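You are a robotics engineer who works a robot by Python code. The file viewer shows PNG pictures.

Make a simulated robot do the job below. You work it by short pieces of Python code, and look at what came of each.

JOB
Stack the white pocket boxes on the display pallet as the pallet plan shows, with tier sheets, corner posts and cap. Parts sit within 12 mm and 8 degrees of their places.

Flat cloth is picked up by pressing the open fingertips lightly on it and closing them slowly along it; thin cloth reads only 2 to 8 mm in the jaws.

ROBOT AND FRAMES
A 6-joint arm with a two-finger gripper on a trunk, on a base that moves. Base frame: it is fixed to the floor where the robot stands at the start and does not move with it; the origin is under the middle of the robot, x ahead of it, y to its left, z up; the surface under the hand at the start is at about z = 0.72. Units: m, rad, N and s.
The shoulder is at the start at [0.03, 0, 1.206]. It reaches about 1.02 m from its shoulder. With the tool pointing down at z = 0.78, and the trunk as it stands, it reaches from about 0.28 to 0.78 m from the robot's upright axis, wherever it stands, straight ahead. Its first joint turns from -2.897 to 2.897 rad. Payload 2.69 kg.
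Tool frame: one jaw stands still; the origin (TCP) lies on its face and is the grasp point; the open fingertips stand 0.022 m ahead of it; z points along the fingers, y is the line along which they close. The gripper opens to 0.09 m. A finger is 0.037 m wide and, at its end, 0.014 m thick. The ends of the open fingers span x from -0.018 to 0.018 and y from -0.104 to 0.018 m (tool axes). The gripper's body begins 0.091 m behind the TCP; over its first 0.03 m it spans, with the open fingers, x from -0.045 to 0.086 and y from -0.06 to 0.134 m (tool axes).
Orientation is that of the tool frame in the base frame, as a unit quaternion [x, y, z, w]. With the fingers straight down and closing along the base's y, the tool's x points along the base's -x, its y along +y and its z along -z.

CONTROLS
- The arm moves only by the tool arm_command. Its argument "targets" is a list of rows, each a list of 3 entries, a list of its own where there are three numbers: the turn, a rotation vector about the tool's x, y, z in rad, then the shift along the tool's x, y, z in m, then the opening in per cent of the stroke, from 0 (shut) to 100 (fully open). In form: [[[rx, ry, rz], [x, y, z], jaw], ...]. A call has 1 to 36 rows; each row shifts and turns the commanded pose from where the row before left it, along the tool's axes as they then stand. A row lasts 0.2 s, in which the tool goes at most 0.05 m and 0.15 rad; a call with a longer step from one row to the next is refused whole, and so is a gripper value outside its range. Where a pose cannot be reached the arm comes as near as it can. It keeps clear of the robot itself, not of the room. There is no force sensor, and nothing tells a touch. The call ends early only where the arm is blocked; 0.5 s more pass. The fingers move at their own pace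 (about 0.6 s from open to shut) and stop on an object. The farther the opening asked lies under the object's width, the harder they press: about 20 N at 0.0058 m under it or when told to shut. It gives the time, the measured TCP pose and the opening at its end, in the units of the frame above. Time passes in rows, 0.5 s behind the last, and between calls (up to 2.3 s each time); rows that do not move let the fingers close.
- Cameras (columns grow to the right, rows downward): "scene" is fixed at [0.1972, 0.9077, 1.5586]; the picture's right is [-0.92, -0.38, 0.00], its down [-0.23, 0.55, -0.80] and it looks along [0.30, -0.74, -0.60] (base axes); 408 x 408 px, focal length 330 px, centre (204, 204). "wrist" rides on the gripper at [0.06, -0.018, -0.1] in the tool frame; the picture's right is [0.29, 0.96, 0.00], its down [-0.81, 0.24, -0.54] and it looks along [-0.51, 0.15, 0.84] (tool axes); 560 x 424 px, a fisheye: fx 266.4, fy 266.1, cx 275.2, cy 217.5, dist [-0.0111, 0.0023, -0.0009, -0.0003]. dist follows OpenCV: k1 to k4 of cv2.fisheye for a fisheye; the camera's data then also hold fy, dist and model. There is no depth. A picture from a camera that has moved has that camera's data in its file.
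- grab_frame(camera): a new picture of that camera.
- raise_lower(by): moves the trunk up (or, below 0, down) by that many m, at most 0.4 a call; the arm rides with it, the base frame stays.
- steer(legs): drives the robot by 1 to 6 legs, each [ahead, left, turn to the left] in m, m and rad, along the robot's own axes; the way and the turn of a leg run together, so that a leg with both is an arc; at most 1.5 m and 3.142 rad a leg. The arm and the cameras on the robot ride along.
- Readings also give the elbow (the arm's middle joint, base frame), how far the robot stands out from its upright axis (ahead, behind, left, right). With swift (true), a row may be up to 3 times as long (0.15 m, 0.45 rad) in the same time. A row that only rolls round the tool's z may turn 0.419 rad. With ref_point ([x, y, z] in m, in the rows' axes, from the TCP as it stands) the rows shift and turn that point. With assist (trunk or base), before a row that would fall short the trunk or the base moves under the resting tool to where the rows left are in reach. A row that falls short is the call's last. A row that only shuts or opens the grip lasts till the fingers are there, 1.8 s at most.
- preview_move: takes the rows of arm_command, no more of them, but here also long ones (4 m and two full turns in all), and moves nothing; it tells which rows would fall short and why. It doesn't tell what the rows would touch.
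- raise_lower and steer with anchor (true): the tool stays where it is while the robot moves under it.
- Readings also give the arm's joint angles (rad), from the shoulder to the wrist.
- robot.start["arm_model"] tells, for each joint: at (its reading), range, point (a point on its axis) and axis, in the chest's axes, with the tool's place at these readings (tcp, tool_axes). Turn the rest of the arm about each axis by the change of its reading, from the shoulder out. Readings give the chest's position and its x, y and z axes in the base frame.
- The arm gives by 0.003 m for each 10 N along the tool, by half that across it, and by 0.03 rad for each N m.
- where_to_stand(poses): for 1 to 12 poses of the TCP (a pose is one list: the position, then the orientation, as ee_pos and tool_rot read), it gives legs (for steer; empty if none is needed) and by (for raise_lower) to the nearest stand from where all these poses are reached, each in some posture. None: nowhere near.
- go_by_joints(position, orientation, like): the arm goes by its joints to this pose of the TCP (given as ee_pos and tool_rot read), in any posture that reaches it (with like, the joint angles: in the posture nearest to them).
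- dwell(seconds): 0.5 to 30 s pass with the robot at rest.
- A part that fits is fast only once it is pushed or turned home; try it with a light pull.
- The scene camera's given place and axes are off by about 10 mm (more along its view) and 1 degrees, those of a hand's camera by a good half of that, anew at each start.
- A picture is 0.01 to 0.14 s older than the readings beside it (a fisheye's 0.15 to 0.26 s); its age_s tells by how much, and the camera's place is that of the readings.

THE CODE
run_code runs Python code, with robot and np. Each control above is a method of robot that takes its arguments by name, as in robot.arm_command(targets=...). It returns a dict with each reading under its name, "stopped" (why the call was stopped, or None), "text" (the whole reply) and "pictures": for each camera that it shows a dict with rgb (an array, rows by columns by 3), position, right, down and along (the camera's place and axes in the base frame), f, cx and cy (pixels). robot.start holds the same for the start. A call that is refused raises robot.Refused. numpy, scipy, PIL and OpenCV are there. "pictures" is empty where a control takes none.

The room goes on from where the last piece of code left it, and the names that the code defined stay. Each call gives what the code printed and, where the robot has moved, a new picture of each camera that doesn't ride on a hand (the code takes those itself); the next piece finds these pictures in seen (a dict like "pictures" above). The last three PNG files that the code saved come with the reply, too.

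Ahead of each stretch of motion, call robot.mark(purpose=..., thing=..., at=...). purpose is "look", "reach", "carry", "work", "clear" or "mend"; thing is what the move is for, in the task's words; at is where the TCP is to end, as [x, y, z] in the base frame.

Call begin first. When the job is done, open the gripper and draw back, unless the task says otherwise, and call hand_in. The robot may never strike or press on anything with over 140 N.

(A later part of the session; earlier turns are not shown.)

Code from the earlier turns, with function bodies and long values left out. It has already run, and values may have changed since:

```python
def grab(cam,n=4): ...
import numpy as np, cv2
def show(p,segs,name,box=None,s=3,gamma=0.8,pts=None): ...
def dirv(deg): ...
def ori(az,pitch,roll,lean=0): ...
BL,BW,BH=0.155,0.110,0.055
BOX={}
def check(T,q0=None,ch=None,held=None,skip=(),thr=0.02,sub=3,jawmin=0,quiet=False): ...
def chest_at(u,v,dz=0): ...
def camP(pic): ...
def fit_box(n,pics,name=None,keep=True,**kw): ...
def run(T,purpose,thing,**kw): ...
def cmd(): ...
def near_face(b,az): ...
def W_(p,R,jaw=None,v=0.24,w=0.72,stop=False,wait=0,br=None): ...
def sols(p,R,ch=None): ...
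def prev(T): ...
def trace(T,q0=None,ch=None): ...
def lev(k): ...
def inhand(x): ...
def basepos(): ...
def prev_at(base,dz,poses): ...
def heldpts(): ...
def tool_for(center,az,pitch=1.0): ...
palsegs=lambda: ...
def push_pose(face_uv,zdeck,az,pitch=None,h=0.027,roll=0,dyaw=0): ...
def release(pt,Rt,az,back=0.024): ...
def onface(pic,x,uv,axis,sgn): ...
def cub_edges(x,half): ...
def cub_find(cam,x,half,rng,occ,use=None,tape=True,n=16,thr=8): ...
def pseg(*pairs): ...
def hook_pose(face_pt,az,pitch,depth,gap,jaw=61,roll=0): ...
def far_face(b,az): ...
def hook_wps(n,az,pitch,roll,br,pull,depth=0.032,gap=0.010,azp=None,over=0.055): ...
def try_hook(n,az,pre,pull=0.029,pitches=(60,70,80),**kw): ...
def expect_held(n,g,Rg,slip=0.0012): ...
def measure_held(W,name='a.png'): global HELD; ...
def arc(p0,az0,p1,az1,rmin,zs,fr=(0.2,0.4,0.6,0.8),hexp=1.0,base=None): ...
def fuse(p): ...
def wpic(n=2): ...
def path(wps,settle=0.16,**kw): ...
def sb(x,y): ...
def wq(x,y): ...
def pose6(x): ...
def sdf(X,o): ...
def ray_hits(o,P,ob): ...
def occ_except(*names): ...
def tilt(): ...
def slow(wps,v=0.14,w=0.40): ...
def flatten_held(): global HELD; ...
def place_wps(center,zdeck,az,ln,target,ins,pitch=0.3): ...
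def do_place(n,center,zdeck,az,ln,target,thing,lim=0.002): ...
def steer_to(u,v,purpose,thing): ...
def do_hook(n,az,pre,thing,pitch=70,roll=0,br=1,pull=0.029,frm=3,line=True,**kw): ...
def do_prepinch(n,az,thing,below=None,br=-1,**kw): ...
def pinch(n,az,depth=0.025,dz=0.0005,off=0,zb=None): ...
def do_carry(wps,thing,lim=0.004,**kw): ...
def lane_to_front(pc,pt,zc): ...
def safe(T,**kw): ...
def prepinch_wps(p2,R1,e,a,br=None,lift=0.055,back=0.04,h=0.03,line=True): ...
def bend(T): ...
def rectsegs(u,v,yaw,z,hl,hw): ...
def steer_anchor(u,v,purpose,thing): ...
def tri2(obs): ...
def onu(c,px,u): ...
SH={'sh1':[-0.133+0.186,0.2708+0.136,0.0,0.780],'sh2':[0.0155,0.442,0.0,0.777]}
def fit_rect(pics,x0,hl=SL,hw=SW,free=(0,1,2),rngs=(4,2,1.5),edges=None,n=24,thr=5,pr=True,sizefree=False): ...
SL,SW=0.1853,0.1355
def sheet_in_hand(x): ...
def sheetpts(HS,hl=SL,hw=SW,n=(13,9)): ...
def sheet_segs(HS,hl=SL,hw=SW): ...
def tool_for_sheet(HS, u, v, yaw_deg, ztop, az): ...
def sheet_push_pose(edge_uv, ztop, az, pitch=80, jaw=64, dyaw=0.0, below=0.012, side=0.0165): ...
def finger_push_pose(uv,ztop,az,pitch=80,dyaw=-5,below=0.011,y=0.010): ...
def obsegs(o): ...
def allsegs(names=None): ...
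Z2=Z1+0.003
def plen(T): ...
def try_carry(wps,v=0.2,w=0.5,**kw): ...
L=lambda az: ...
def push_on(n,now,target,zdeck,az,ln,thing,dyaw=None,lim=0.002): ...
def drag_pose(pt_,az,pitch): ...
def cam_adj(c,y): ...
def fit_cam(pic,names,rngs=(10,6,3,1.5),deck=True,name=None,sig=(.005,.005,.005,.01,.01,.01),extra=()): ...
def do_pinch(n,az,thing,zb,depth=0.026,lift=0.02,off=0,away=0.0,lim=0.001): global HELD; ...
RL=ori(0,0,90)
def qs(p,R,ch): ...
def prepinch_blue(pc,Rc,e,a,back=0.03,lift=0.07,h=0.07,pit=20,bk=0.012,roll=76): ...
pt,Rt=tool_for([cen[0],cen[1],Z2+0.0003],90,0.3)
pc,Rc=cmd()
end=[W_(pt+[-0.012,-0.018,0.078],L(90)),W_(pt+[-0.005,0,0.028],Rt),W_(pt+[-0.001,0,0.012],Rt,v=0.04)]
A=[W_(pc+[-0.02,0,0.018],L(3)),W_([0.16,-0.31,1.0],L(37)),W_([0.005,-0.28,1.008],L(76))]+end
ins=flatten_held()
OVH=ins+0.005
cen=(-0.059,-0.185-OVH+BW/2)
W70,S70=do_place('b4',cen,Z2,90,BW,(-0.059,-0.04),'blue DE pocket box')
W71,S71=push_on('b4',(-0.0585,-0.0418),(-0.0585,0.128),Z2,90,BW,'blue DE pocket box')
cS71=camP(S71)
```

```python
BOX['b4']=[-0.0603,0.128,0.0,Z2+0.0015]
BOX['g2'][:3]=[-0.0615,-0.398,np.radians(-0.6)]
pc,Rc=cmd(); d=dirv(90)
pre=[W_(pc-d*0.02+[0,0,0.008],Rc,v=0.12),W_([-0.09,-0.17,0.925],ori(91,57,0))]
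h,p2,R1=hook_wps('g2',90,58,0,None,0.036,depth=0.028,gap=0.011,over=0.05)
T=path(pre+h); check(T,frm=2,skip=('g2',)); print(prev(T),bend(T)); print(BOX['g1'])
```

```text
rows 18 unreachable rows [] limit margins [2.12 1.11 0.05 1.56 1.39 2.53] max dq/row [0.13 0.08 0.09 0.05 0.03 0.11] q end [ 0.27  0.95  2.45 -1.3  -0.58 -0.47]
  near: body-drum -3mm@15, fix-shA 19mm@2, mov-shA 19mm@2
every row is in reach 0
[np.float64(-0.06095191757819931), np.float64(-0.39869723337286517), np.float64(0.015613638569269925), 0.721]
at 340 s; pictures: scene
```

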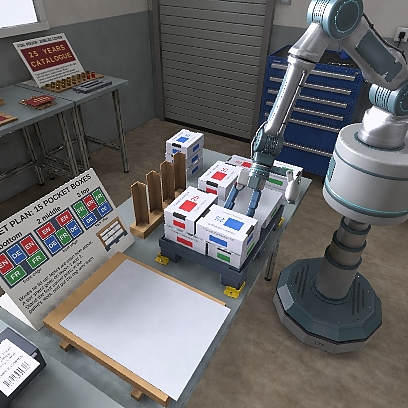

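```python
def hook_run(n,az,pre,thing,pitch,pull,shift=(0,0,0),frm=2,br=None,roll=0,**kw):
    h,p2,R1=hook_wps(n,az,pitch,roll,br,pull,**kw)
    for w in h: w['p']=w['p']+np.array(shift)
    if br: h[0]['line']=True
    T0=path(pre+h[:2]); safe(T0,frm=frm)
    T=path(pre+h); safe(T,frm=frm,skip=(n,))
    run(T,'work',thing); W=wpic(3); d=dirv(az); BOX[n][0]-=d[0]*pull; BOX[n][1]-=d[1]*pull
    fit_box(n,[W],'a.png',free=(0,1,2,3),rngs=(14,8,4,1.5),sc=1.5); return W
pre=[W_(pc-d*0.02+[0,0,0.008],Rc,v=0.12),W_([-0.08,-0.17,0.925],ori(91,57,0))]
W72=hook_run('g2',90,pre,'green FR pocket box',58,0.036,shift=(0.018,0,0),depth=0.028,gap=0.011,over=0.05)
```

```text
rows 13 unreachable rows [] limit margins [2.12 1.11 0.1  1.54 1.41 2.56] max dq/row [0.13 0.07 0.09 0.06 0.03 0.1 ] q end [ 0.11  0.94  2.41 -1.23 -0.6  -0.38]
  near: fix-g2 7mm@12, mov-g2 7mm@12, body-drum 17mm@10, fix-shA 19mm@2, mov-shA 19mm@2
rows 18 unreachable rows [] limit margins [2.12 1.12 0.09 1.49 1.41 2.56] max dq/row [0.13 0.07 0.09 0.06 0.03 0.1 ] q end [ 0.26  0.94  2.4  -1.37 -0.57 -0.38]
  near: body-drum 15mm@15, fix-shA 19mm@2, mov-shA 19mm@2
at [-0.0708 -0.3613  0.8366] err mm [ 2.2  1.4 -0. ] rot err deg [ 0.34 -0.23  0.53] width 0.0547 t 343.5
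g2 u -0.0606 v -0.4350 yaw 0.95 z 0.7780 tilt 0.00 0.00 | n 16 inl 13 med 0.12 sd [0.0003 0.0004 0.0046 0.0002]
at 344 s; pictures: scene, a.png
```

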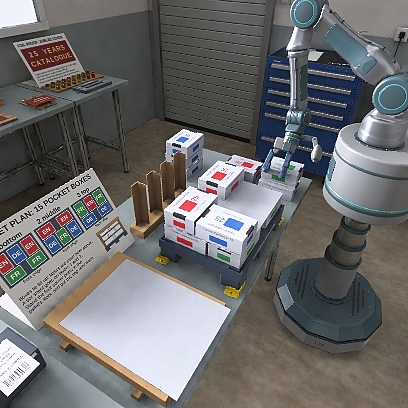

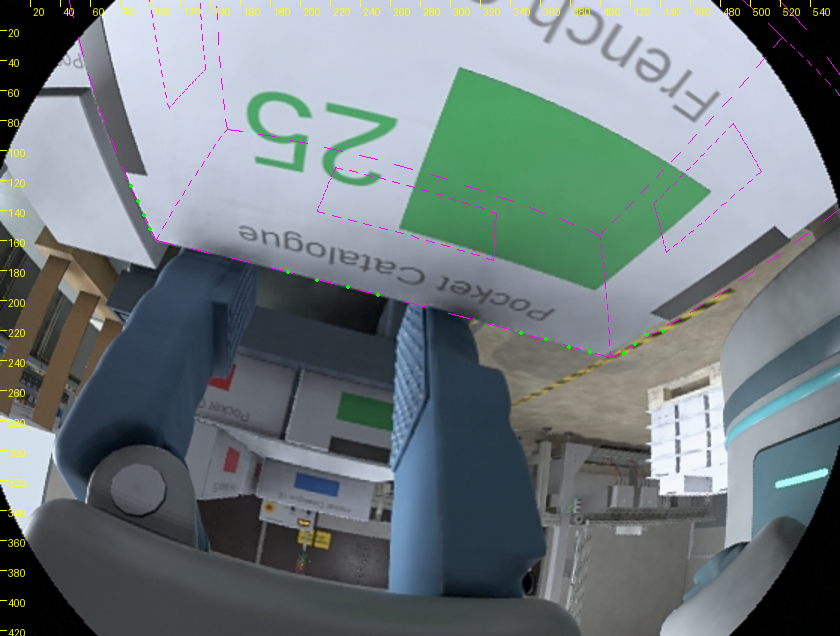

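```python
def prepinch_side(pc,Rc,e,a,back=0.03,lift=0.06,h=0.065,mid=True):
    d=dirv(a)
    return [W_(pc+d*0.008+[0,0,0.014],Rc,v=0.12),W_(pc+[0.008,0,lift],Rc),W_(e-d*0.005+[0,0,h+0.02],ori(a,34,55),70),W_(e-d*(back+0.012)+[0,0,0.03],ori(a,6,88),80),W_(e-d*back+[0,0,0.005],ori(a,0,90),80,v=0.08)]
def prepinch_run(n,az,thing,below,fn=prepinch_side,**kw):
    e,a,ln=near_face(BOX[n],az); pc,Rc=cmd(); T=path(fn(pc,Rc,e,a,**kw)); safe(T,frm=2)
    run(T,'reach',thing); W=wpic(3)
    x=fit_box(n,[W],'b.png',free=(0,1,2,3),rngs=(8,5,3,1.5))
    if below: fit_box(below,[W],None,free=(0,1,2,3),rngs=(8,5,3,1.5)); print('overhang',(near_face(BOX[below],az)[0]-near_face(BOX[n],az)[0])@dirv(az))
    return W,x
W73,x=prepinch_run('g2',90,'green FR pocket box','g1')
```

```text
rows 19 unreachable rows [] limit margins [1.97 0.6  0.13 0.5  0.43 1.43] max dq/row [0.08 0.08 0.08 0.18 0.09 0.2 ] q end [ 0.88  1.46  1.67 -2.34 -1.58  1.58]
  near: fix-g2 9mm@18, mov-g2 19mm@8, body-drum 20mm@2
at [-0.0595 -0.5188  0.8376] err mm [-0.4  1.2  0.1] rot err deg [ 0.09 -0.08  0.31] width 0.0716 t 348.4
g2 u -0.0611 v -0.4300 yaw 0.89 z 0.7774 tilt 0.00 0.00 | n 84 inl 79 med 0.23 sd [0.0002 0.0002 0.0034 0.0001]
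g1 u -0.0641 v -0.4003 yaw -1.47 z 0.7204 tilt 0.00 0.00 | n 51 inl 48 med 0.19 sd [0.0003 0.0004 0.0049 0.0002]
overhang 0.02972036464267258
at 348 s; pictures: scene, b.png
```

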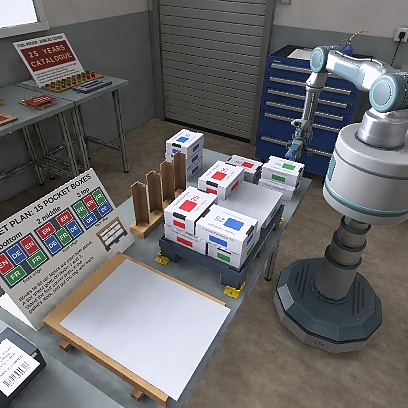

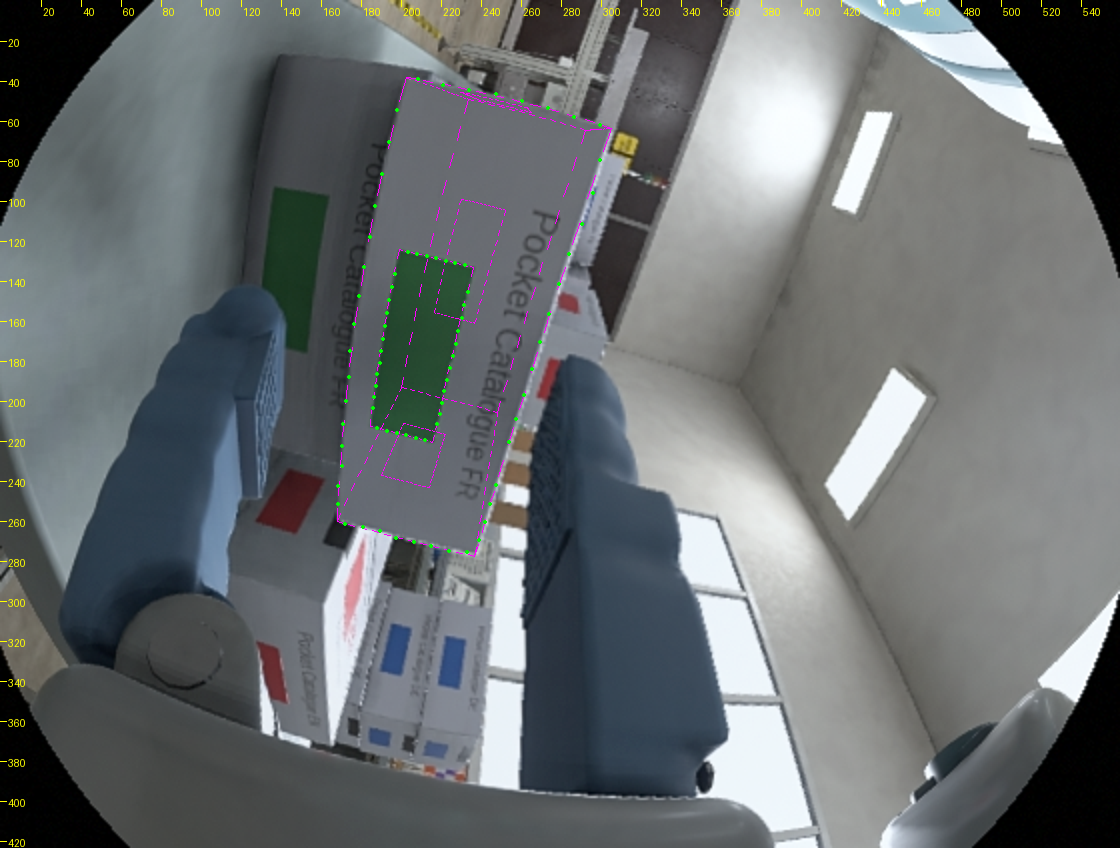

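```python
W74=do_pinch('g2',90,'green FR pocket box',zb=x[3]+0.0005,depth=0.026,lift=0.025)
ins=flatten_held(); OVH=ins+0.005; print(ins)
cen=(-0.058,-0.185-OVH+BW/2)
pt,Rt=tool_for([cen[0],cen[1],Z2+0.0003],90,0.3); print(pt)
pc,Rc=cmd()
A=[W_(pc+[0,0.015,0.035],L(90.5)),W_([-0.064,-0.33,0.95],L(90)),W_(pt+[-0.005,-0.015,0.032],Rt),W_(pt+[-0.001,0,0.012],Rt,v=0.05)]
try_carry(A);
```

```text
rows 15 unreachable rows [] limit margins [1.98 0.59 0.76 0.53 0.44 1.43] max dq/row [0.02 0.02 0.02 0.02 0.01 0.02] q end [ 0.82  1.4   1.8  -2.27 -1.53  1.52]
  near: mov-g1 4mm@6
at [-0.0605 -0.483   0.8581] err mm [-0.2 -2.  -0.3] rot err deg [-0.24 -0.02  0.45] width 0.0585 t 352.6
held u -0.0610 v -0.4345 yaw 1.40 z 0.8008 tilt -1.38 0.17 | n 77 inl 68 med 0.26 sd [0.0001 0.0001 0.0015 0.0004 0.0075 0.0013]
in hand [-0.0002 -0.0295  0.0486] was [-0.    -0.028  0.051]
tilt (np.float64(1.1301018908197165), np.float64(-0.1580374427246248)) width 0.0585
0.028390697574182715
[-0.0583 -0.2119  0.9196]
rows 14 len 0.31 bad 0 margin 0.32 bend 1.53 [(('mov', 'g1'), 12), (('held', 'r2'), 5), (('mov', 'shA'), 6), (('mov', 'g3'), 8), (('held', 'shA'), 12), (('held', 'r5'), 15), (('held', 'g3'), 15)]
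at 353 s; pictures: scene, a.png
```

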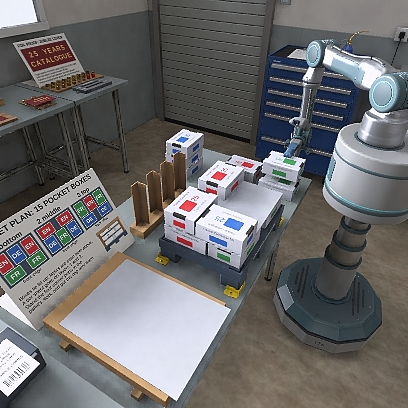

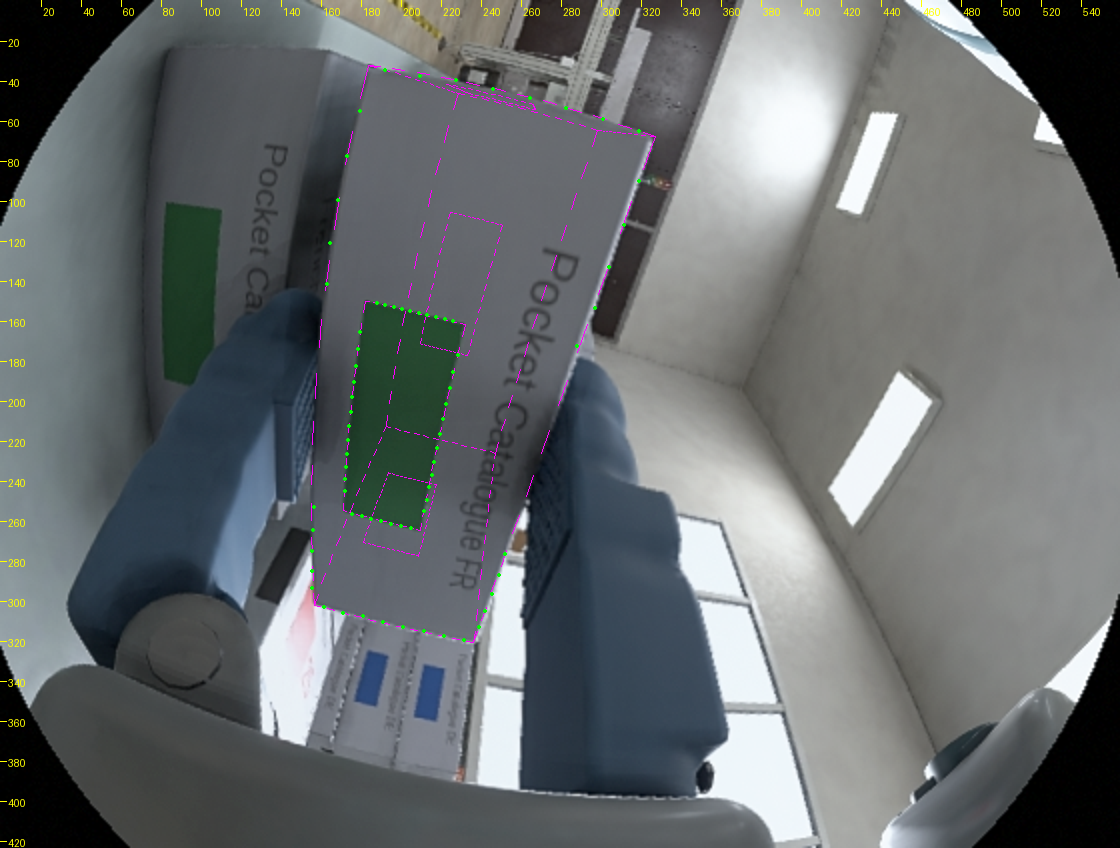

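```python
A=[W_(pc+[0,0.015,0.035],L(90.5)),W_([-0.066,-0.33,0.95],L(90)),W_(pt+[-0.008,-0.015,0.032],Rt),W_(pt+[-0.003,0,0.012],Rt,v=0.05)]
W75=do_carry(A,'green FR pocket box',v=0.2,w=0.5)
```

```text
rows 14 unreachable rows [] limit margins [2.04 0.66 0.32 0.59 0.44 1.48] max dq/row [0.11 0.05 0.08 0.11 0.02 0.04] q end [ 0.13  1.24  2.21 -1.56 -1.57  1.27]
  near: mov-shA 6mm@13, held-r2 7mm@13, mov-g3 8mm@13, held-shA 12mm@13, mov-g1 12mm@0, held-r5 15mm@13, held-g3 15mm@13
at [-0.0624 -0.2105  0.9312] err mm [-1.2  1.4 -0.4] rot err deg [ 0.14 -0.09  0.49] width 0.0585 t 356.5
held u -0.0626 v -0.1625 yaw 0.44 z 0.8757 tilt -0.07 -0.02 | n 75 inl 68 med 0.16 sd [0.0001 0.0001 0.0015 0.0004 0.0077 0.0012]
in hand [-0.0001 -0.0284  0.048 ] was [-0.0002 -0.0285  0.0486]
tilt (np.float64(-0.030167440725849544), np.float64(-0.006467933576681234)) width 0.0585
at 356 s; pictures: scene, b.png
```

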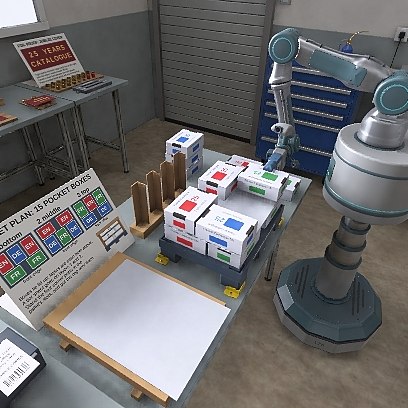

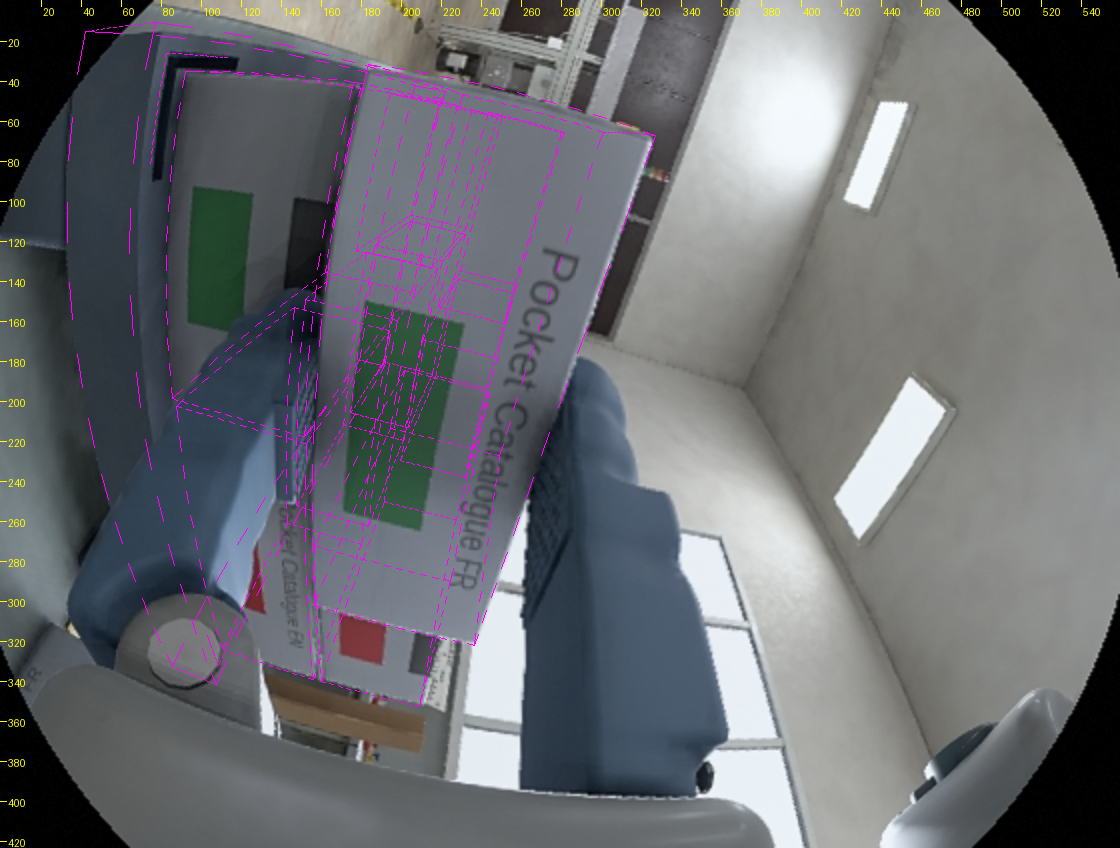

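```python
ins=flatten_held(); OVH=ins+0.005; cen=(-0.059,-0.185-OVH+BW/2)
W76,S76=do_place('g2',cen,Z2,90,BW,(-0.059,0.0017),'green FR pocket box')
cS76=camP(S76); BOX['g2'][3]=Z2+0.0015
xsn=fit_box('g2',[S76],None,keep=False,free=(0,1,2),rngs=(2,2,1.5))
for n in ('r2','r3','b4','b3'): fit_box(n,[S76],None,keep=False,free=(0,1,2),rngs=(2,1.5))
```

```text
rows 27 unreachable rows [] limit margins [2.6  0.79 0.08 1.17 0.44 1.73] max dq/row [0.05 0.06 0.04 0.1  0.07 0.16] q end [-0.06  0.77  2.48 -1.28 -0.64 -0.18]
  near: mov-shA 5mm@0, mov-g3 7mm@0, body-drum 18mm@24
rows 27 unreachable rows [] limit margins [2.6  0.79 0.08 1.17 0.44 1.73] max dq/row [0.05 0.06 0.04 0.1  0.07 0.16] q end [-0.06  0.77  2.48 -1.28 -0.64 -0.18]
  near: mov-g2 8mm@26, fix-g2 11mm@26, body-drum 18mm@24
rows 35 unreachable rows [] limit margins [2.33 0.79 0.08 1.17 0.44 1.73] max dq/row [0.08 0.06 0.04 0.1  0.07 0.16] q end [-0.53  0.78  2.28 -1.05 -0.57  0.12]
  near: fix-shA 10mm@28, mov-shA 10mm@28, fix-g3 13mm@28, mov-r5 13mm@28, mov-g3 14mm@29, body-drum 18mm@23
at [-0.0889 -0.079   0.9005] err mm [-1.1  0.6  1. ] rot err deg [ 0.08 -0.06  0.22] width 0.0546 t 364.0
g2 u -0.0611 v -0.0019 yaw 180.20 z 0.8667 tilt -1.11 0.10 | n 42 inl 41 med 0.07 sd [0.0004 0.0004 0.0181 0.0001 0.0017 0.0059]
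g2 u -0.0587 v -0.0011 yaw 180.63 z 0.8646 tilt 0.00 0.00 | n 70 inl 61 med 0.13 sd [0.0004 0.0005 0.0076]
r2 u 0.0791 v -0.1065 yaw 89.95 z 0.8646 tilt 0.00 0.00 | n 72 inl 62 med 0.11 sd [0.0003 0.0007 0.0068]
r3 u 0.0803 v 0.1027 yaw 90.37 z 0.8646 tilt 0.00 0.00 | n 78 inl 78 med 0.10 sd [0.0003 0.0004 0.0049]
b4 u -0.0589 v 0.1286 yaw 0.34 z 0.8646 tilt 0.00 0.00 | n 91 inl 69 med 0.28 sd [0.0004 0.0004 0.0056]
b3 u 0.3821 v -0.3319 yaw 91.93 z 0.8340 tilt 0.00 0.00 | n 99 inl 86 med 0.11 sd [0.0005 0.0008 0.0072]
at 364 s; pictures: scene, a.png
```

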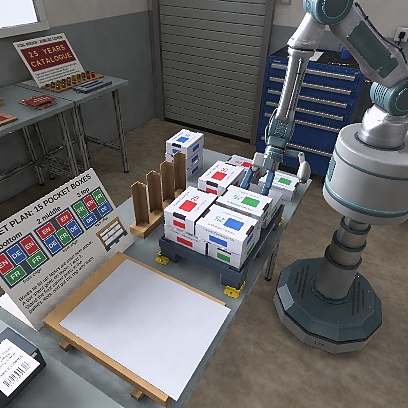

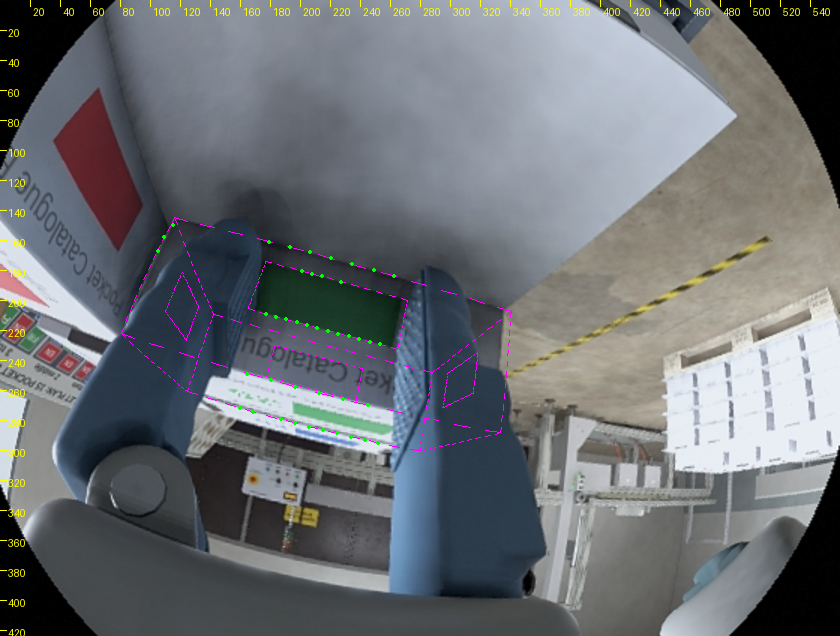

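```python
BOX['g2']=[-0.0595,-0.0014,np.radians(0.3),Z2+0.0015]
BOX['b2'][:3]=[0.385,-0.329,np.radians(91.3)]; BOX['b3'][:3]=[0.382,-0.3305,np.radians(91.6)]
pc,Rc=cmd(); d=dirv(90)
pre=[W_(pc-d*0.014+[0,0,0.012],Rc,v=0.1),W_(pc+[0.01,-0.05,0.075],ori(84,50,0)),W_([0.16,-0.23,0.985],ori(42,44,0))]
h,p2,R1=hook_wps('b3',0,56,0,1,0.037,depth=0.026,gap=0.011); h[0]['line']=True
T=path(pre+h); check(T,frm=2,skip=('b3',)); print(prev(T),bend(T)); trace(T)
```

```text
rows 24 unreachable rows [] limit margins [2.34 0.78 0.13 1.78 1.37 2.3 ] max dq/row [0.07 0.11 0.24 0.11 0.15 0.1 ] q end [-0.09  1.17  1.18 -0.52  0.24  0.7 ]
  near: 
every row is in reach 0
0 [-0.089 -0.08   0.9  ] az 93 pitch 55 [-0.53  0.78  2.28 -1.05 -0.57  0.11] 61
1 [-0.089 -0.084  0.904] az 93 pitch 55 [-0.51  0.77  2.29 -1.07 -0.57  0.12] 61
2 [-0.087 -0.098  0.921] az 91 pitch 54 [-0.48  0.72  2.34 -1.08 -0.59  0.12] 61
3 [-0.08  -0.119  0.953] az 86 pitch 52 [-0.42  0.63  2.41 -1.07 -0.62  0.14] 61
4 [-0.054 -0.139  0.974] az 80 pitch 50 [-0.35  0.58  2.43 -1.04 -0.64  0.16] 61
5 [-0.012 -0.158  0.978] az 72 pitch 48 [-0.28  0.59  2.4  -0.99 -0.64  0.18] 61
6 [ 0.032 -0.176  0.98 ] az 64 pitch 47 [-0.22  0.61  2.36 -0.93 -0.63  0.2 ] 61
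7 [ 0.076 -0.195  0.982] az 56 pitch 46 [-0.17  0.63  2.3  -0.86 -0.61  0.22] 61
8 [ 0.12  -0.213  0.983] az 49 pitch 45 [-0.14  0.65  2.24 -0.78 -0.59  0.24] 61
9 [ 0.165 -0.23   0.983] az 41 pitch 45 [-0.12  0.68  2.15 -0.68 -0.52  0.26] 61
10 [ 0.211 -0.241  0.979] az 32 pitch 47 [-0.12  0.72  2.04 -0.57 -0.39  0.24] 61
11 [ 0.256 -0.252  0.974] az 25 pitch 50 [-0.13  0.77  1.89 -0.48 -0.24  0.24] 61
12 [ 0.302 -0.262  0.968] az 18 pitch 52 [-0.12  0.84  1.72 -0.43 -0.09  0.28] 61
13 [ 0.348 -0.273  0.963] az 11 pitch 54 [-0.11  0.92  1.54 -0.39  0.06  0.32] 61
14 [ 0.394 -0.283  0.957] az 5 pitch 55 [-0.1   1.02  1.33 -0.4   0.21  0.42] 61
15 [ 0.438 -0.293  0.951] az 1 pitch 56 [-0.09  1.13  1.09 -0.32  0.35  0.43] 61
16 [ 0.461 -0.298  0.934] az 0 pitch 56 [-0.08  1.22  0.93 -0.29  0.42  0.43] 61
17 [ 0.462 -0.299  0.91 ] az 0 pitch 56 [-0.07  1.27  0.9  -0.29  0.4   0.45] 61
18 [ 0.457 -0.299  0.896] az 0 pitch 56 [-0.08  1.28  0.92 -0.32  0.37  0.48] 61
19 [ 0.447 -0.299  0.895] az 0 pitch 56 [-0.08  1.25  0.99 -0.36  0.34  0.52] 61
20 [ 0.437 -0.299  0.895] az 0 pitch 56 [-0.08  1.23  1.05 -0.4   0.31  0.56] 61
21 [ 0.428 -0.299  0.895] az 0 pitch 56 [-0.08  1.2   1.11 -0.45  0.28  0.62] 61
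22 [ 0.419 -0.299  0.895] az 0 pitch 56 [-0.09  1.18  1.15 -0.5   0.25  0.67] 61
23 [ 0.415 -0.299  0.895] az 0 pitch 56 [-0.09  1.17  1.17 -0.52  0.25  0.7 ] 61
24 [ 0.415 -0.299  0.895] az 0 pitch 56 [-0.09  1.17  1.18 -0.52  0.24  0.7 ] 61
at 364 s; pictures: scene
```

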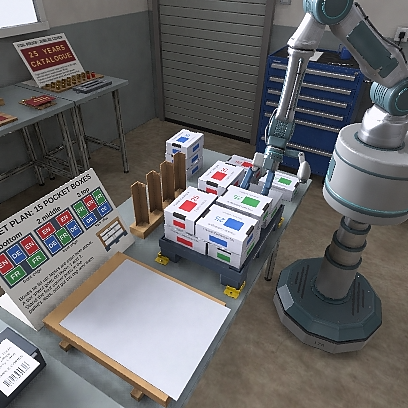

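```python
W77=hook_run('b3',0,pre,'blue DE pocket box',56,0.037,br=1,depth=0.026,gap=0.011)
S77=grab('scene',4)
for n in ('b3','b2'): fit_box(n,[S77],None,keep=False,free=(0,1,2),rngs=(2,1.5))
```

```text
rows 20 unreachable rows [] limit margins [2.34 0.76 0.13 1.78 1.37 2.55] max dq/row [0.07 0.11 0.22 0.1  0.14 0.11] q end [-0.07  1.3   0.88 -0.3   0.39  0.45]
  near: mov-b3 5mm@19, fix-b3 7mm@19
rows 24 unreachable rows [] limit margins [2.34 0.78 0.13 1.78 1.37 2.3 ] max dq/row [0.07 0.11 0.24 0.11 0.15 0.1 ] q end [-0.09  1.17  1.18 -0.52  0.24  0.7 ]
  near: 
at [ 0.4174 -0.2958  0.8972] err mm [2.3 3.2 1.8] rot err deg [-0.14 -0.37  0.49] width 0.0546 t 369.0
b3 u 0.3490 v -0.3324 yaw 90.80 z 0.8344 tilt 0.00 0.00 | n 20 inl 20 med 0.04 sd [0.0003 0.0001 0.0024 0.0001]
b3 u 0.3486 v -0.3312 yaw 90.48 z 0.8340 tilt 0.00 0.00 | n 105 inl 91 med 0.09 sd [0.0004 0.0008 0.0065]
b2 u 0.3839 v -0.3282 yaw 89.63 z 0.7775 tilt 0.00 0.00 | n 50 inl 34 med 0.28 sd [0.001  0.0013 0.0108]
at 369 s; pictures: scene, a.png
```

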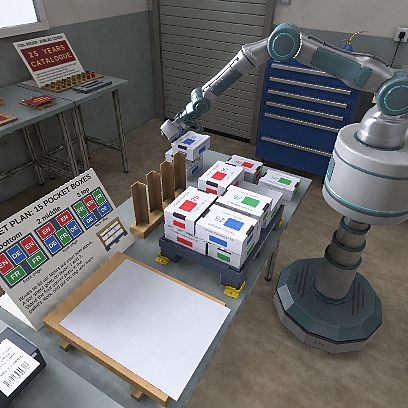

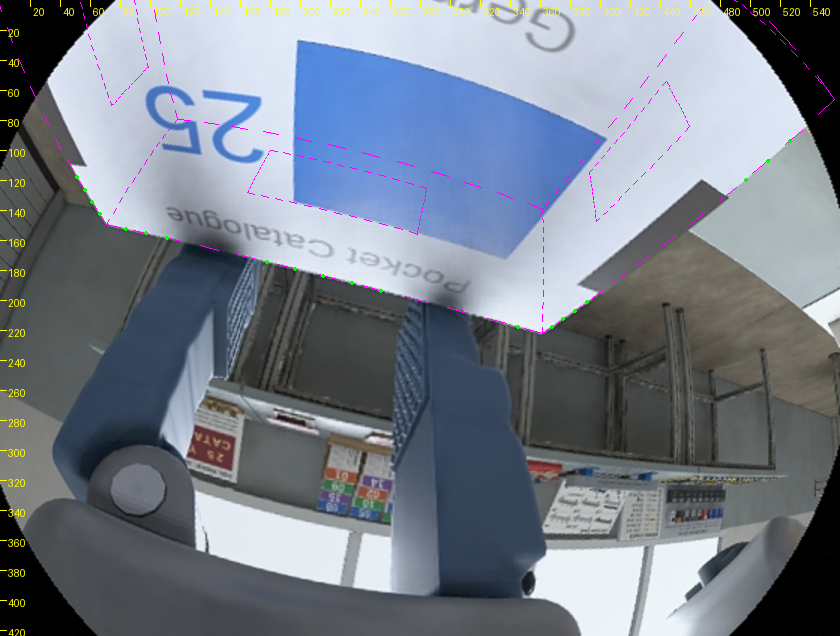

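```python
W78,x=prepinch_run('b3',0,'blue DE pocket box','b2',fn=prepinch_blue,lift=0.08,h=0.09)
```

```text
rows 19 unreachable rows [] limit margins [2.72 0.75 0.46 2.33 0.39 1.42] max dq/row [0.04 0.13 0.1  0.11 0.19 0.17] q end [-0.14  1.31  1.88  0.26 -1.62  1.59]
  near: fix-b3 9mm@18, mov-b3 17mm@9
at [ 0.2642 -0.3336  0.8921] err mm [ 0.1  0.  -1.9] rot err deg [-0.1  -0.24  0.26] width 0.0708 t 372.9
b3 u 0.3528 v -0.3309 yaw 91.85 z 0.8317 tilt 0.00 0.00 | n 84 inl 77 med 0.15 sd [0.0002 0.0002 0.0032 0.0001]
b2 u 0.3919 v -0.3311 yaw 92.76 z 0.7752 tilt 0.00 0.00 | n 40 inl 36 med 0.15 sd [0.0006 0.0005 0.0068 0.0003]
overhang 0.039072973186798976
at 373 s; pictures: scene, b.png
```

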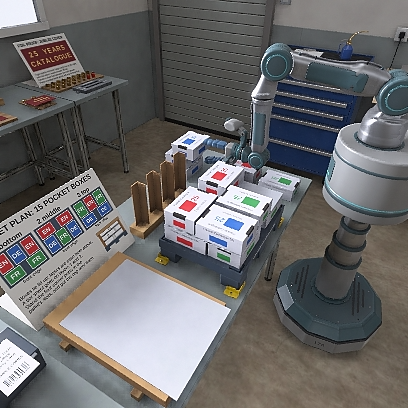

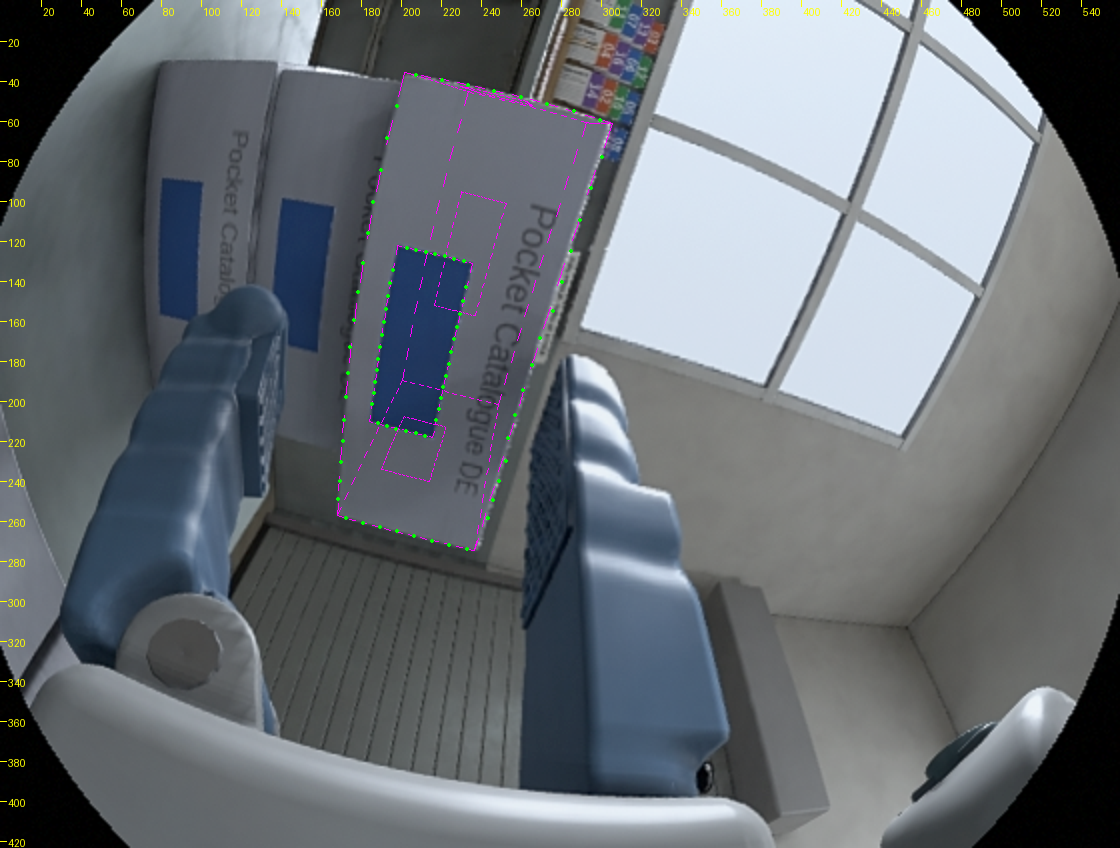

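```python
BOX['b3'][0]=0.3497; BOX['b2'][0]=0.3875; BOX['b3'][1]=-0.331; BOX['b3'][2]=np.radians(91.0); BOX['b2'][2]=np.radians(91.5)
W79=do_pinch('b3',0,'blue DE pocket box',zb=0.8352,depth=0.028,lift=0.03)
ins=flatten_held(); OVH=ins+0.005; print(ins)
cen=(-0.0585,-0.185-OVH+BW/2)
pt,Rt=tool_for([cen[0],cen[1],Z2+0.0003],90,0.3); print(pt)
pc,Rc=cmd()
A=[W_(pc+[-0.025,0,0.018],L(3)),W_([0.14,-0.345,0.955],L(40)),W_([-0.02,-0.335,0.96],L(80)),W_([-0.066,-0.295,0.955],L(90)),W_(pt+[-0.007,-0.02,0.026],Rt),W_(pt+[-0.003,0,0.012],Rt,v=0.05)]
try_carry(A);
end=[W_(pt+[-0.012,-0.018,0.078],L(90)),W_(pt+[-0.006,0,0.028],Rt),W_(pt+[-0.003,0,0.012],Rt,v=0.04)]
B=[W_(pc+[-0.025,0,0.03],L(3)),W_([0.16,-0.315,0.99],L(37)),W_([0.005,-0.28,1.008],L(76))]+end
try_carry(B);
```

```text
rows 16 unreachable rows [] limit margins [2.73 0.73 0.7  2.61 0.39 1.42] max dq/row [0.01 0.02 0.03 0.01 0.03 0.01] q end [-0.12  1.26  1.82  0.23 -1.51  1.56]
  near: mov-b2 10mm@6
at [ 0.3004 -0.3323  0.9228] err mm [-0.3 -0.4  2.1] rot err deg [-0.12  0.11  0.17] width 0.0579 t 377.2
held u 0.3497 v -0.3314 yaw 91.20 z 0.8652 tilt 0.60 0.00 | n 78 inl 73 med 0.16 sd [0.0001 0.0001 0.0014 0.0004 0.007  0.0013]
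in hand [ 0.0002 -0.029   0.0501] was [-0.    -0.028  0.049]
tilt (np.float64(0.5577733502492713), np.float64(-0.0870991169803834)) width 0.0579
0.026886490174083816
[-0.0584 -0.2119  0.9196]
rows 24 len 0.47 bad 0 margin 0.26 bend 1.75 [(('held', 'r2'), 5), (('mov', 'shA'), 6), (('held', 'shA'), 12), (('mov', 'g3'), 8), (('held', 'r5'), 15), (('held', 'g3'), 15)]
rows 24 len 0.46 bad 0 margin 0.24 bend 1.71 [(('held', 'r2'), 8), (('mov', 'shA'), 6), (('mov', 'g3'), 8), (('held', 'shA'), 12), (('held', 'r5'), 15), (('held', 'g3'), 15)]
at 377 s; pictures: scene, a.png
```

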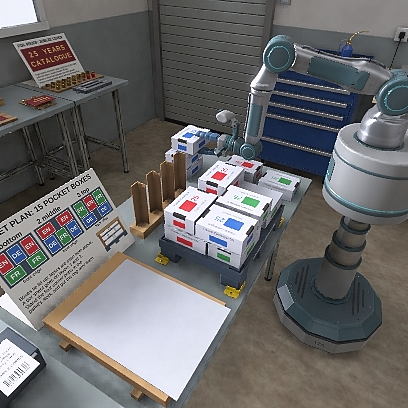

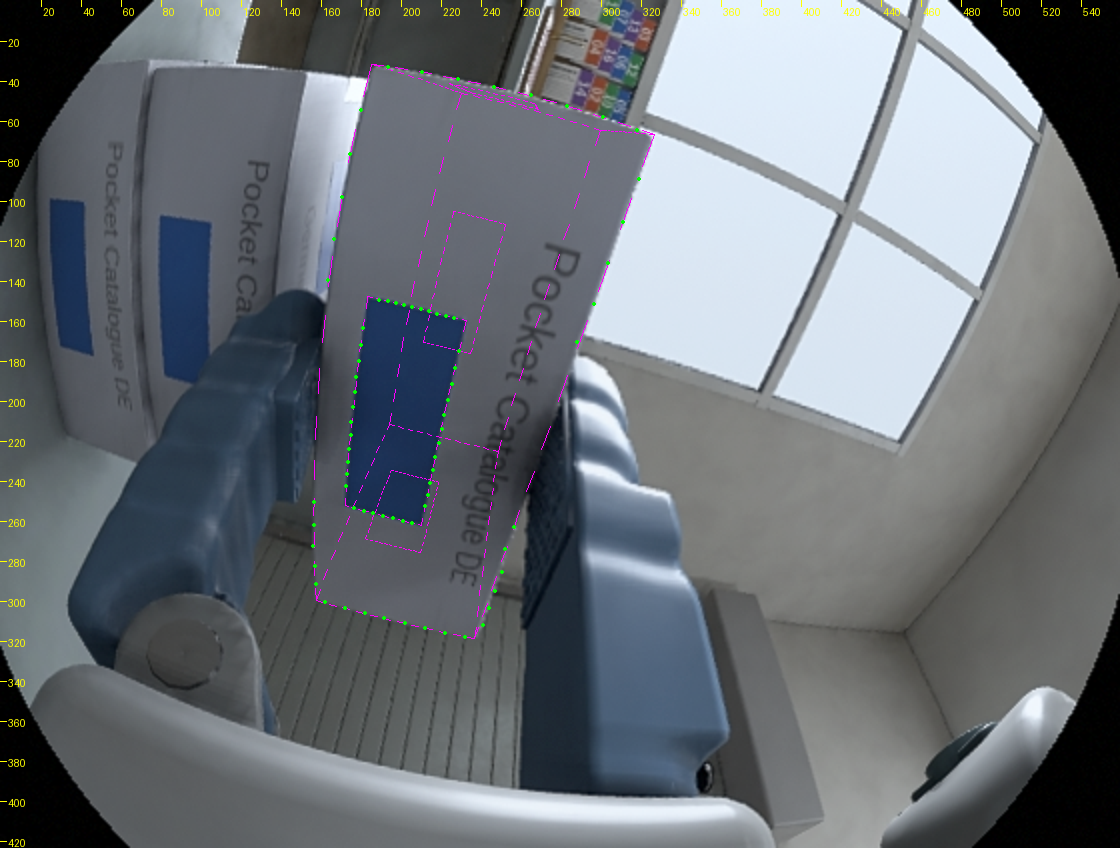

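```python
W80=do_carry(B,'blue DE pocket box',v=0.2,w=0.5)
```

```text
rows 24 unreachable rows [] limit margins [2.55 0.81 0.24 1.26 0.3  1.43] max dq/row [0.05 0.06 0.08 0.14 0.04 0.03] q end [ 0.13  1.24  2.21 -1.57 -1.57  1.26]
  near: mov-shA 6mm@22, held-r2 8mm@18, mov-g3 8mm@23, held-shA 12mm@23, held-r5 15mm@23, held-g3 15mm@23
at [-0.0621 -0.2131  0.9314] err mm [-0.7 -1.3 -0.2] rot err deg [-0.01 -0.18  0.29] width 0.0579 t 382.3
held u -0.0624 v -0.1631 yaw -179.66 z 0.8743 tilt 0.55 0.14 | n 76 inl 70 med 0.15 sd [0.0001 0.0001 0.0015 0.0004 0.0072 0.0015]
in hand [ 0.0001 -0.0287  0.0502] was [ 0.0002 -0.0284  0.0501]
tilt (np.float64(0.22867005508199523), np.float64(-0.02982355960995884)) width 0.0579
at 382 s; pictures: scene, b.png
```

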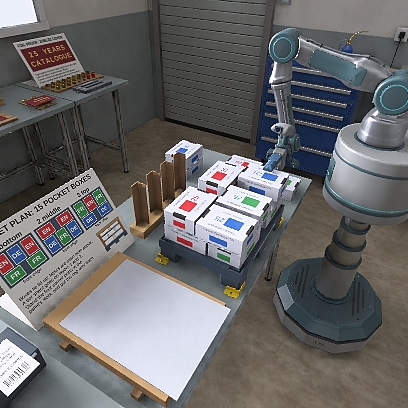

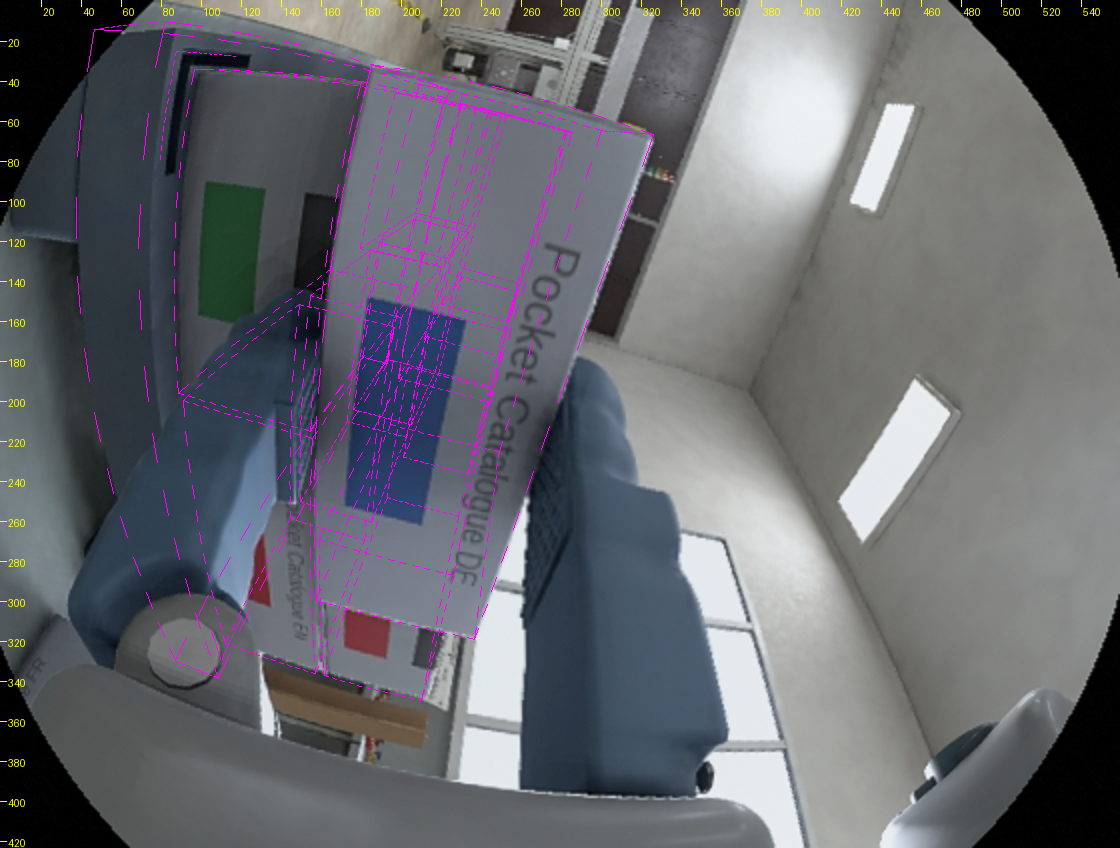

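```python
ins=flatten_held(); OVH=ins+0.005; cen=(-0.058,-0.185-OVH+BW/2)
W81,S81=do_place('b3',cen,Z2,90,BW,(-0.058,-0.1258),'blue DE pocket box')
cS81=camP(S81); BOX['b3'][3]=Z2+0.0015
xsn=fit_box('b3',[S81],None,keep=False,free=(0,1,2),rngs=(2,2,1.5))
for n in ('r2','r3','b4','g2'): fit_box(n,[S81],None,keep=False,free=(0,1,2),rngs=(2,1.5))
x2=fit_rect([cS81],SH['sh2'],SL,SW)
```

```text
rows 27 unreachable rows [] limit margins [2.6  0.8  0.08 1.18 0.44 1.73] max dq/row [0.05 0.06 0.04 0.09 0.07 0.15] q end [-0.06  0.76  2.48 -1.28 -0.63 -0.17]
  near: mov-shA 7mm@0, mov-g3 8mm@2, body-drum 20mm@24
rows 27 unreachable rows [] limit margins [2.6  0.8  0.08 1.18 0.44 1.73] max dq/row [0.05 0.06 0.04 0.09 0.07 0.15] q end [-0.06  0.76  2.48 -1.28 -0.63 -0.17]
  near: mov-b3 8mm@26, fix-b3 11mm@26, body-drum 20mm@24
rows 31 unreachable rows [] limit margins [2.6  0.8  0.08 1.18 0.44 1.73] max dq/row [0.05 0.06 0.04 0.1  0.08 0.15] q end [-0.2   0.76  2.45 -1.19 -0.64 -0.12]
  near: body-drum 20mm@23, mov-shA 20mm@30
at [-0.0857 -0.207   0.899 ] err mm [ 1.1  0.1 -0.5] rot err deg [ 0.   -0.05 -0.12] width 0.0546 t 388.7
b3 u -0.0577 v -0.1285 yaw 180.65 z 0.8664 tilt -1.12 -0.07 | n 52 inl 48 med 0.12 sd [0.0004 0.0004 0.0102 0.0001 0.0017 0.0039]
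b3 u -0.0563 v -0.1283 yaw 179.71 z 0.8646 tilt 0.00 0.00 | n 74 inl 58 med 0.12 sd [0.0004 0.0006 0.0075]
r2 u 0.0793 v -0.1066 yaw 90.17 z 0.8646 tilt 0.00 0.00 | n 58 inl 53 med 0.09 sd [0.0004 0.0008 0.0075]
r3 u 0.0804 v 0.1029 yaw 90.40 z 0.8646 tilt 0.00 0.00 | n 80 inl 79 med 0.11 sd [0.0003 0.0004 0.0048]
b4 u -0.0588 v 0.1286 yaw 0.35 z 0.8646 tilt 0.00 0.00 | n 93 inl 70 med 0.29 sd [0.0004 0.0004 0.0056]
g2 u -0.0588 v -0.0005 yaw 0.20 z 0.8646 tilt 0.00 0.00 | n 72 inl 59 med 0.11 sd [0.0004 0.0005 0.0072]
rect u 0.0146 v 0.4402 yaw 0.05 z 0.7770 half 0.1853 0.1355 | n 96 inl 96 med 0.11 [(0, 24), (1, 24), (2, 24), (3, 24)]
at 389 s; pictures: scene, a.png
```

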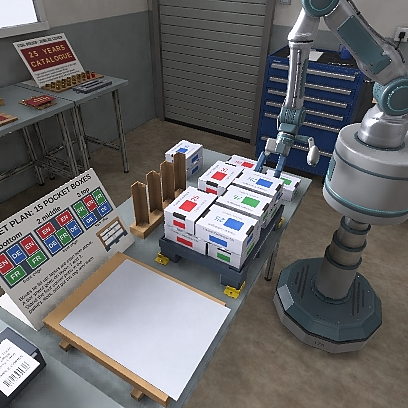

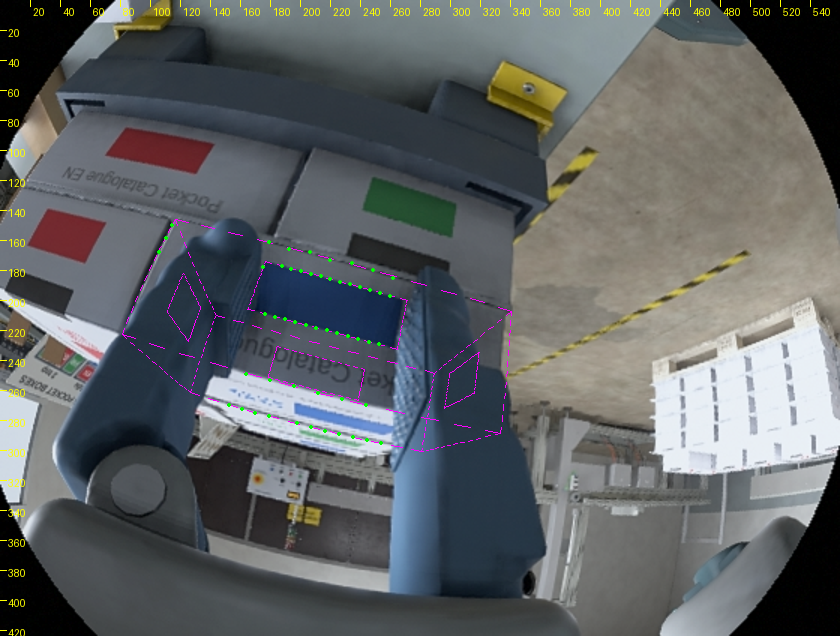

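```python
BOX['b3']=[-0.057,-0.1284,0.0,Z2+0.0015]
SH['sh2']=[0.0155,0.4412,0.0,0.777]
BS2=(-0.425,-0.12); chS=chest_at(*BS2,0)
for p in [(-0.215,0.441,0.783),(-0.172,0.441,0.779),(-0.19,0.441,0.779),(-0.19,0.43,0.97)]:
    print(p,qs(p,RL,chS))
pc,Rc=cmd(); d=dirv(90)
dB=np.r_[np.array(BS2)-basepos(),0]
pm=np.array([-0.11,-0.02,1.0]); Rm=ori(28,30,48)
wps=[W_(pc-d*0.014+[0,0,0.012],Rc,v=0.1),W_(pc+[0.012,-0.01,0.08],ori(86,48,5)),W_([-0.06,-0.11,1.005],ori(58,36,25),45),W_(pm,Rm,25)]
T=path(wps); check(T,frm=2); print(prev(T),bend(T))
q3=[q for q in sols(pm+dB,Rm,chS) if q[4]<0][0]; print(pm+dB)
w2=[W_([-0.20,0.41,0.89],ori(6,10,82),18),W_([-0.212,0.441,0.795],RL,18),W_([-0.205,0.441,0.7825],RL,18,v=0.05)]
T2=path(w2,start=(pm+dB,Rm),ch=chS,q0=q3); check(T2,q0=q3,ch=chS,jawmin=18);
```

```text
(-0.215, 0.441, 0.783) [[-1.55, 1.67, 1.14, 1.67, -1.6, 1.25], [-1.55, 1.67, 1.14, -1.47, 1.6, -1.9]]
(-0.172, 0.441, 0.779) [[-1.47, 1.68, 1.14, 1.6, -1.58, 1.25], [-1.48, 1.68, 1.14, -1.54, 1.58, -1.89]]
(-0.19, 0.441, 0.779) [[-1.51, 1.68, 1.13, 1.63, -1.59, 1.25], [-1.51, 1.68, 1.13, -1.51, 1.59, -1.89]]
(-0.19, 0.43, 0.97) [[-1.51, 1.2, 1.63, 1.63, -1.59, 1.26], [-1.51, 1.2, 1.63, -1.51, 1.59, -1.88]]
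rows 17 unreachable rows [5, 6, 7, 8, 9, 10, 11] limit margins [1.7  1.3  0.   1.57 0.92 2.2 ] max dq/row [0.12 0.08 0.05 0.2  0.05 0.12] q end [-1.17  0.7   2.4   0.83 -1.02  0.8 ]
  near: fix-b3 9mm@2, mov-b3 10mm@2, body-drum 40mm@2
would fall short: row 6, 7, 8, 9, 10, 11, 12, 13, 14, 15, 16 (row 6: joint 3 at its end (1 is at the shoulder); short by 0.009 m and 0.07 rad; another posture of the arm reaches the last pose; with assist the robot looks for a place from which the rows are in reach) 0.6629005237986505
[-0.1156  0.3154  1.    ]
rows 13 unreachable rows [] limit margins [1.32 0.39 0.17 1.2  0.41 1.72] max dq/row [0.07 0.16 0.23 0.12 0.09 0.1 ] q end [-1.53  1.67  1.14  1.65 -1.6   1.25]
  near: fix-sh2 13mm@12, mov-sh2 15mm@9
at 389 s; pictures: scene
```

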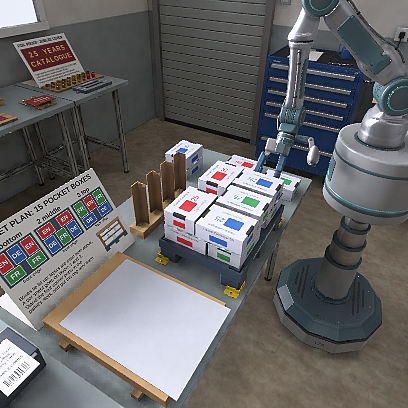

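```python
pm=np.array([-0.085,0.06,1.0]); Rm=ori(26,30,48)
wps=[W_(pc-d*0.014+[0,0,0.012],Rc,v=0.1),W_(pc+[0.035,-0.004,0.075],ori(88,52,5)),W_([-0.015,-0.08,1.0],ori(60,40,22),45),W_(pm,Rm,25)]
T=path(wps); check(T,frm=2); print(prev(T),bend(T))
q3=[q for q in sols(pm+dB,Rm,chS) if q[4]<0][0]; print(pm+dB)
w2=[W_([-0.20,0.43,0.89],ori(6,10,82),18),W_([-0.214,0.441,0.795],RL,18),W_([-0.205,0.441,0.7825],RL,18,v=0.04)]
T2=path(w2,start=(pm+dB,Rm),ch=chS,q0=q3); check(T2,q0=q3,ch=chS,jawmin=18);
```

```text
rows 18 unreachable rows [] limit margins [1.69 1.3  0.11 1.5  1.11 2.38] max dq/row [0.11 0.08 0.07 0.21 0.05 0.18] q end [-1.17  0.76  2.14  0.98 -0.9   0.61]
  near: mov-b3 7mm@2, fix-b3 7mm@2
every row is in reach 0
[-0.0906  0.3954  1.    ]
rows 13 unreachable rows [] limit margins [1.32 0.39 0.43 1.2  0.41 1.74] max dq/row [0.07 0.15 0.2  0.11 0.1  0.12] q end [-1.53  1.67  1.14  1.65 -1.6   1.25]
  near: fix-sh2 13mm@12, mov-sh2 16mm@9
at 389 s; pictures: scene
```

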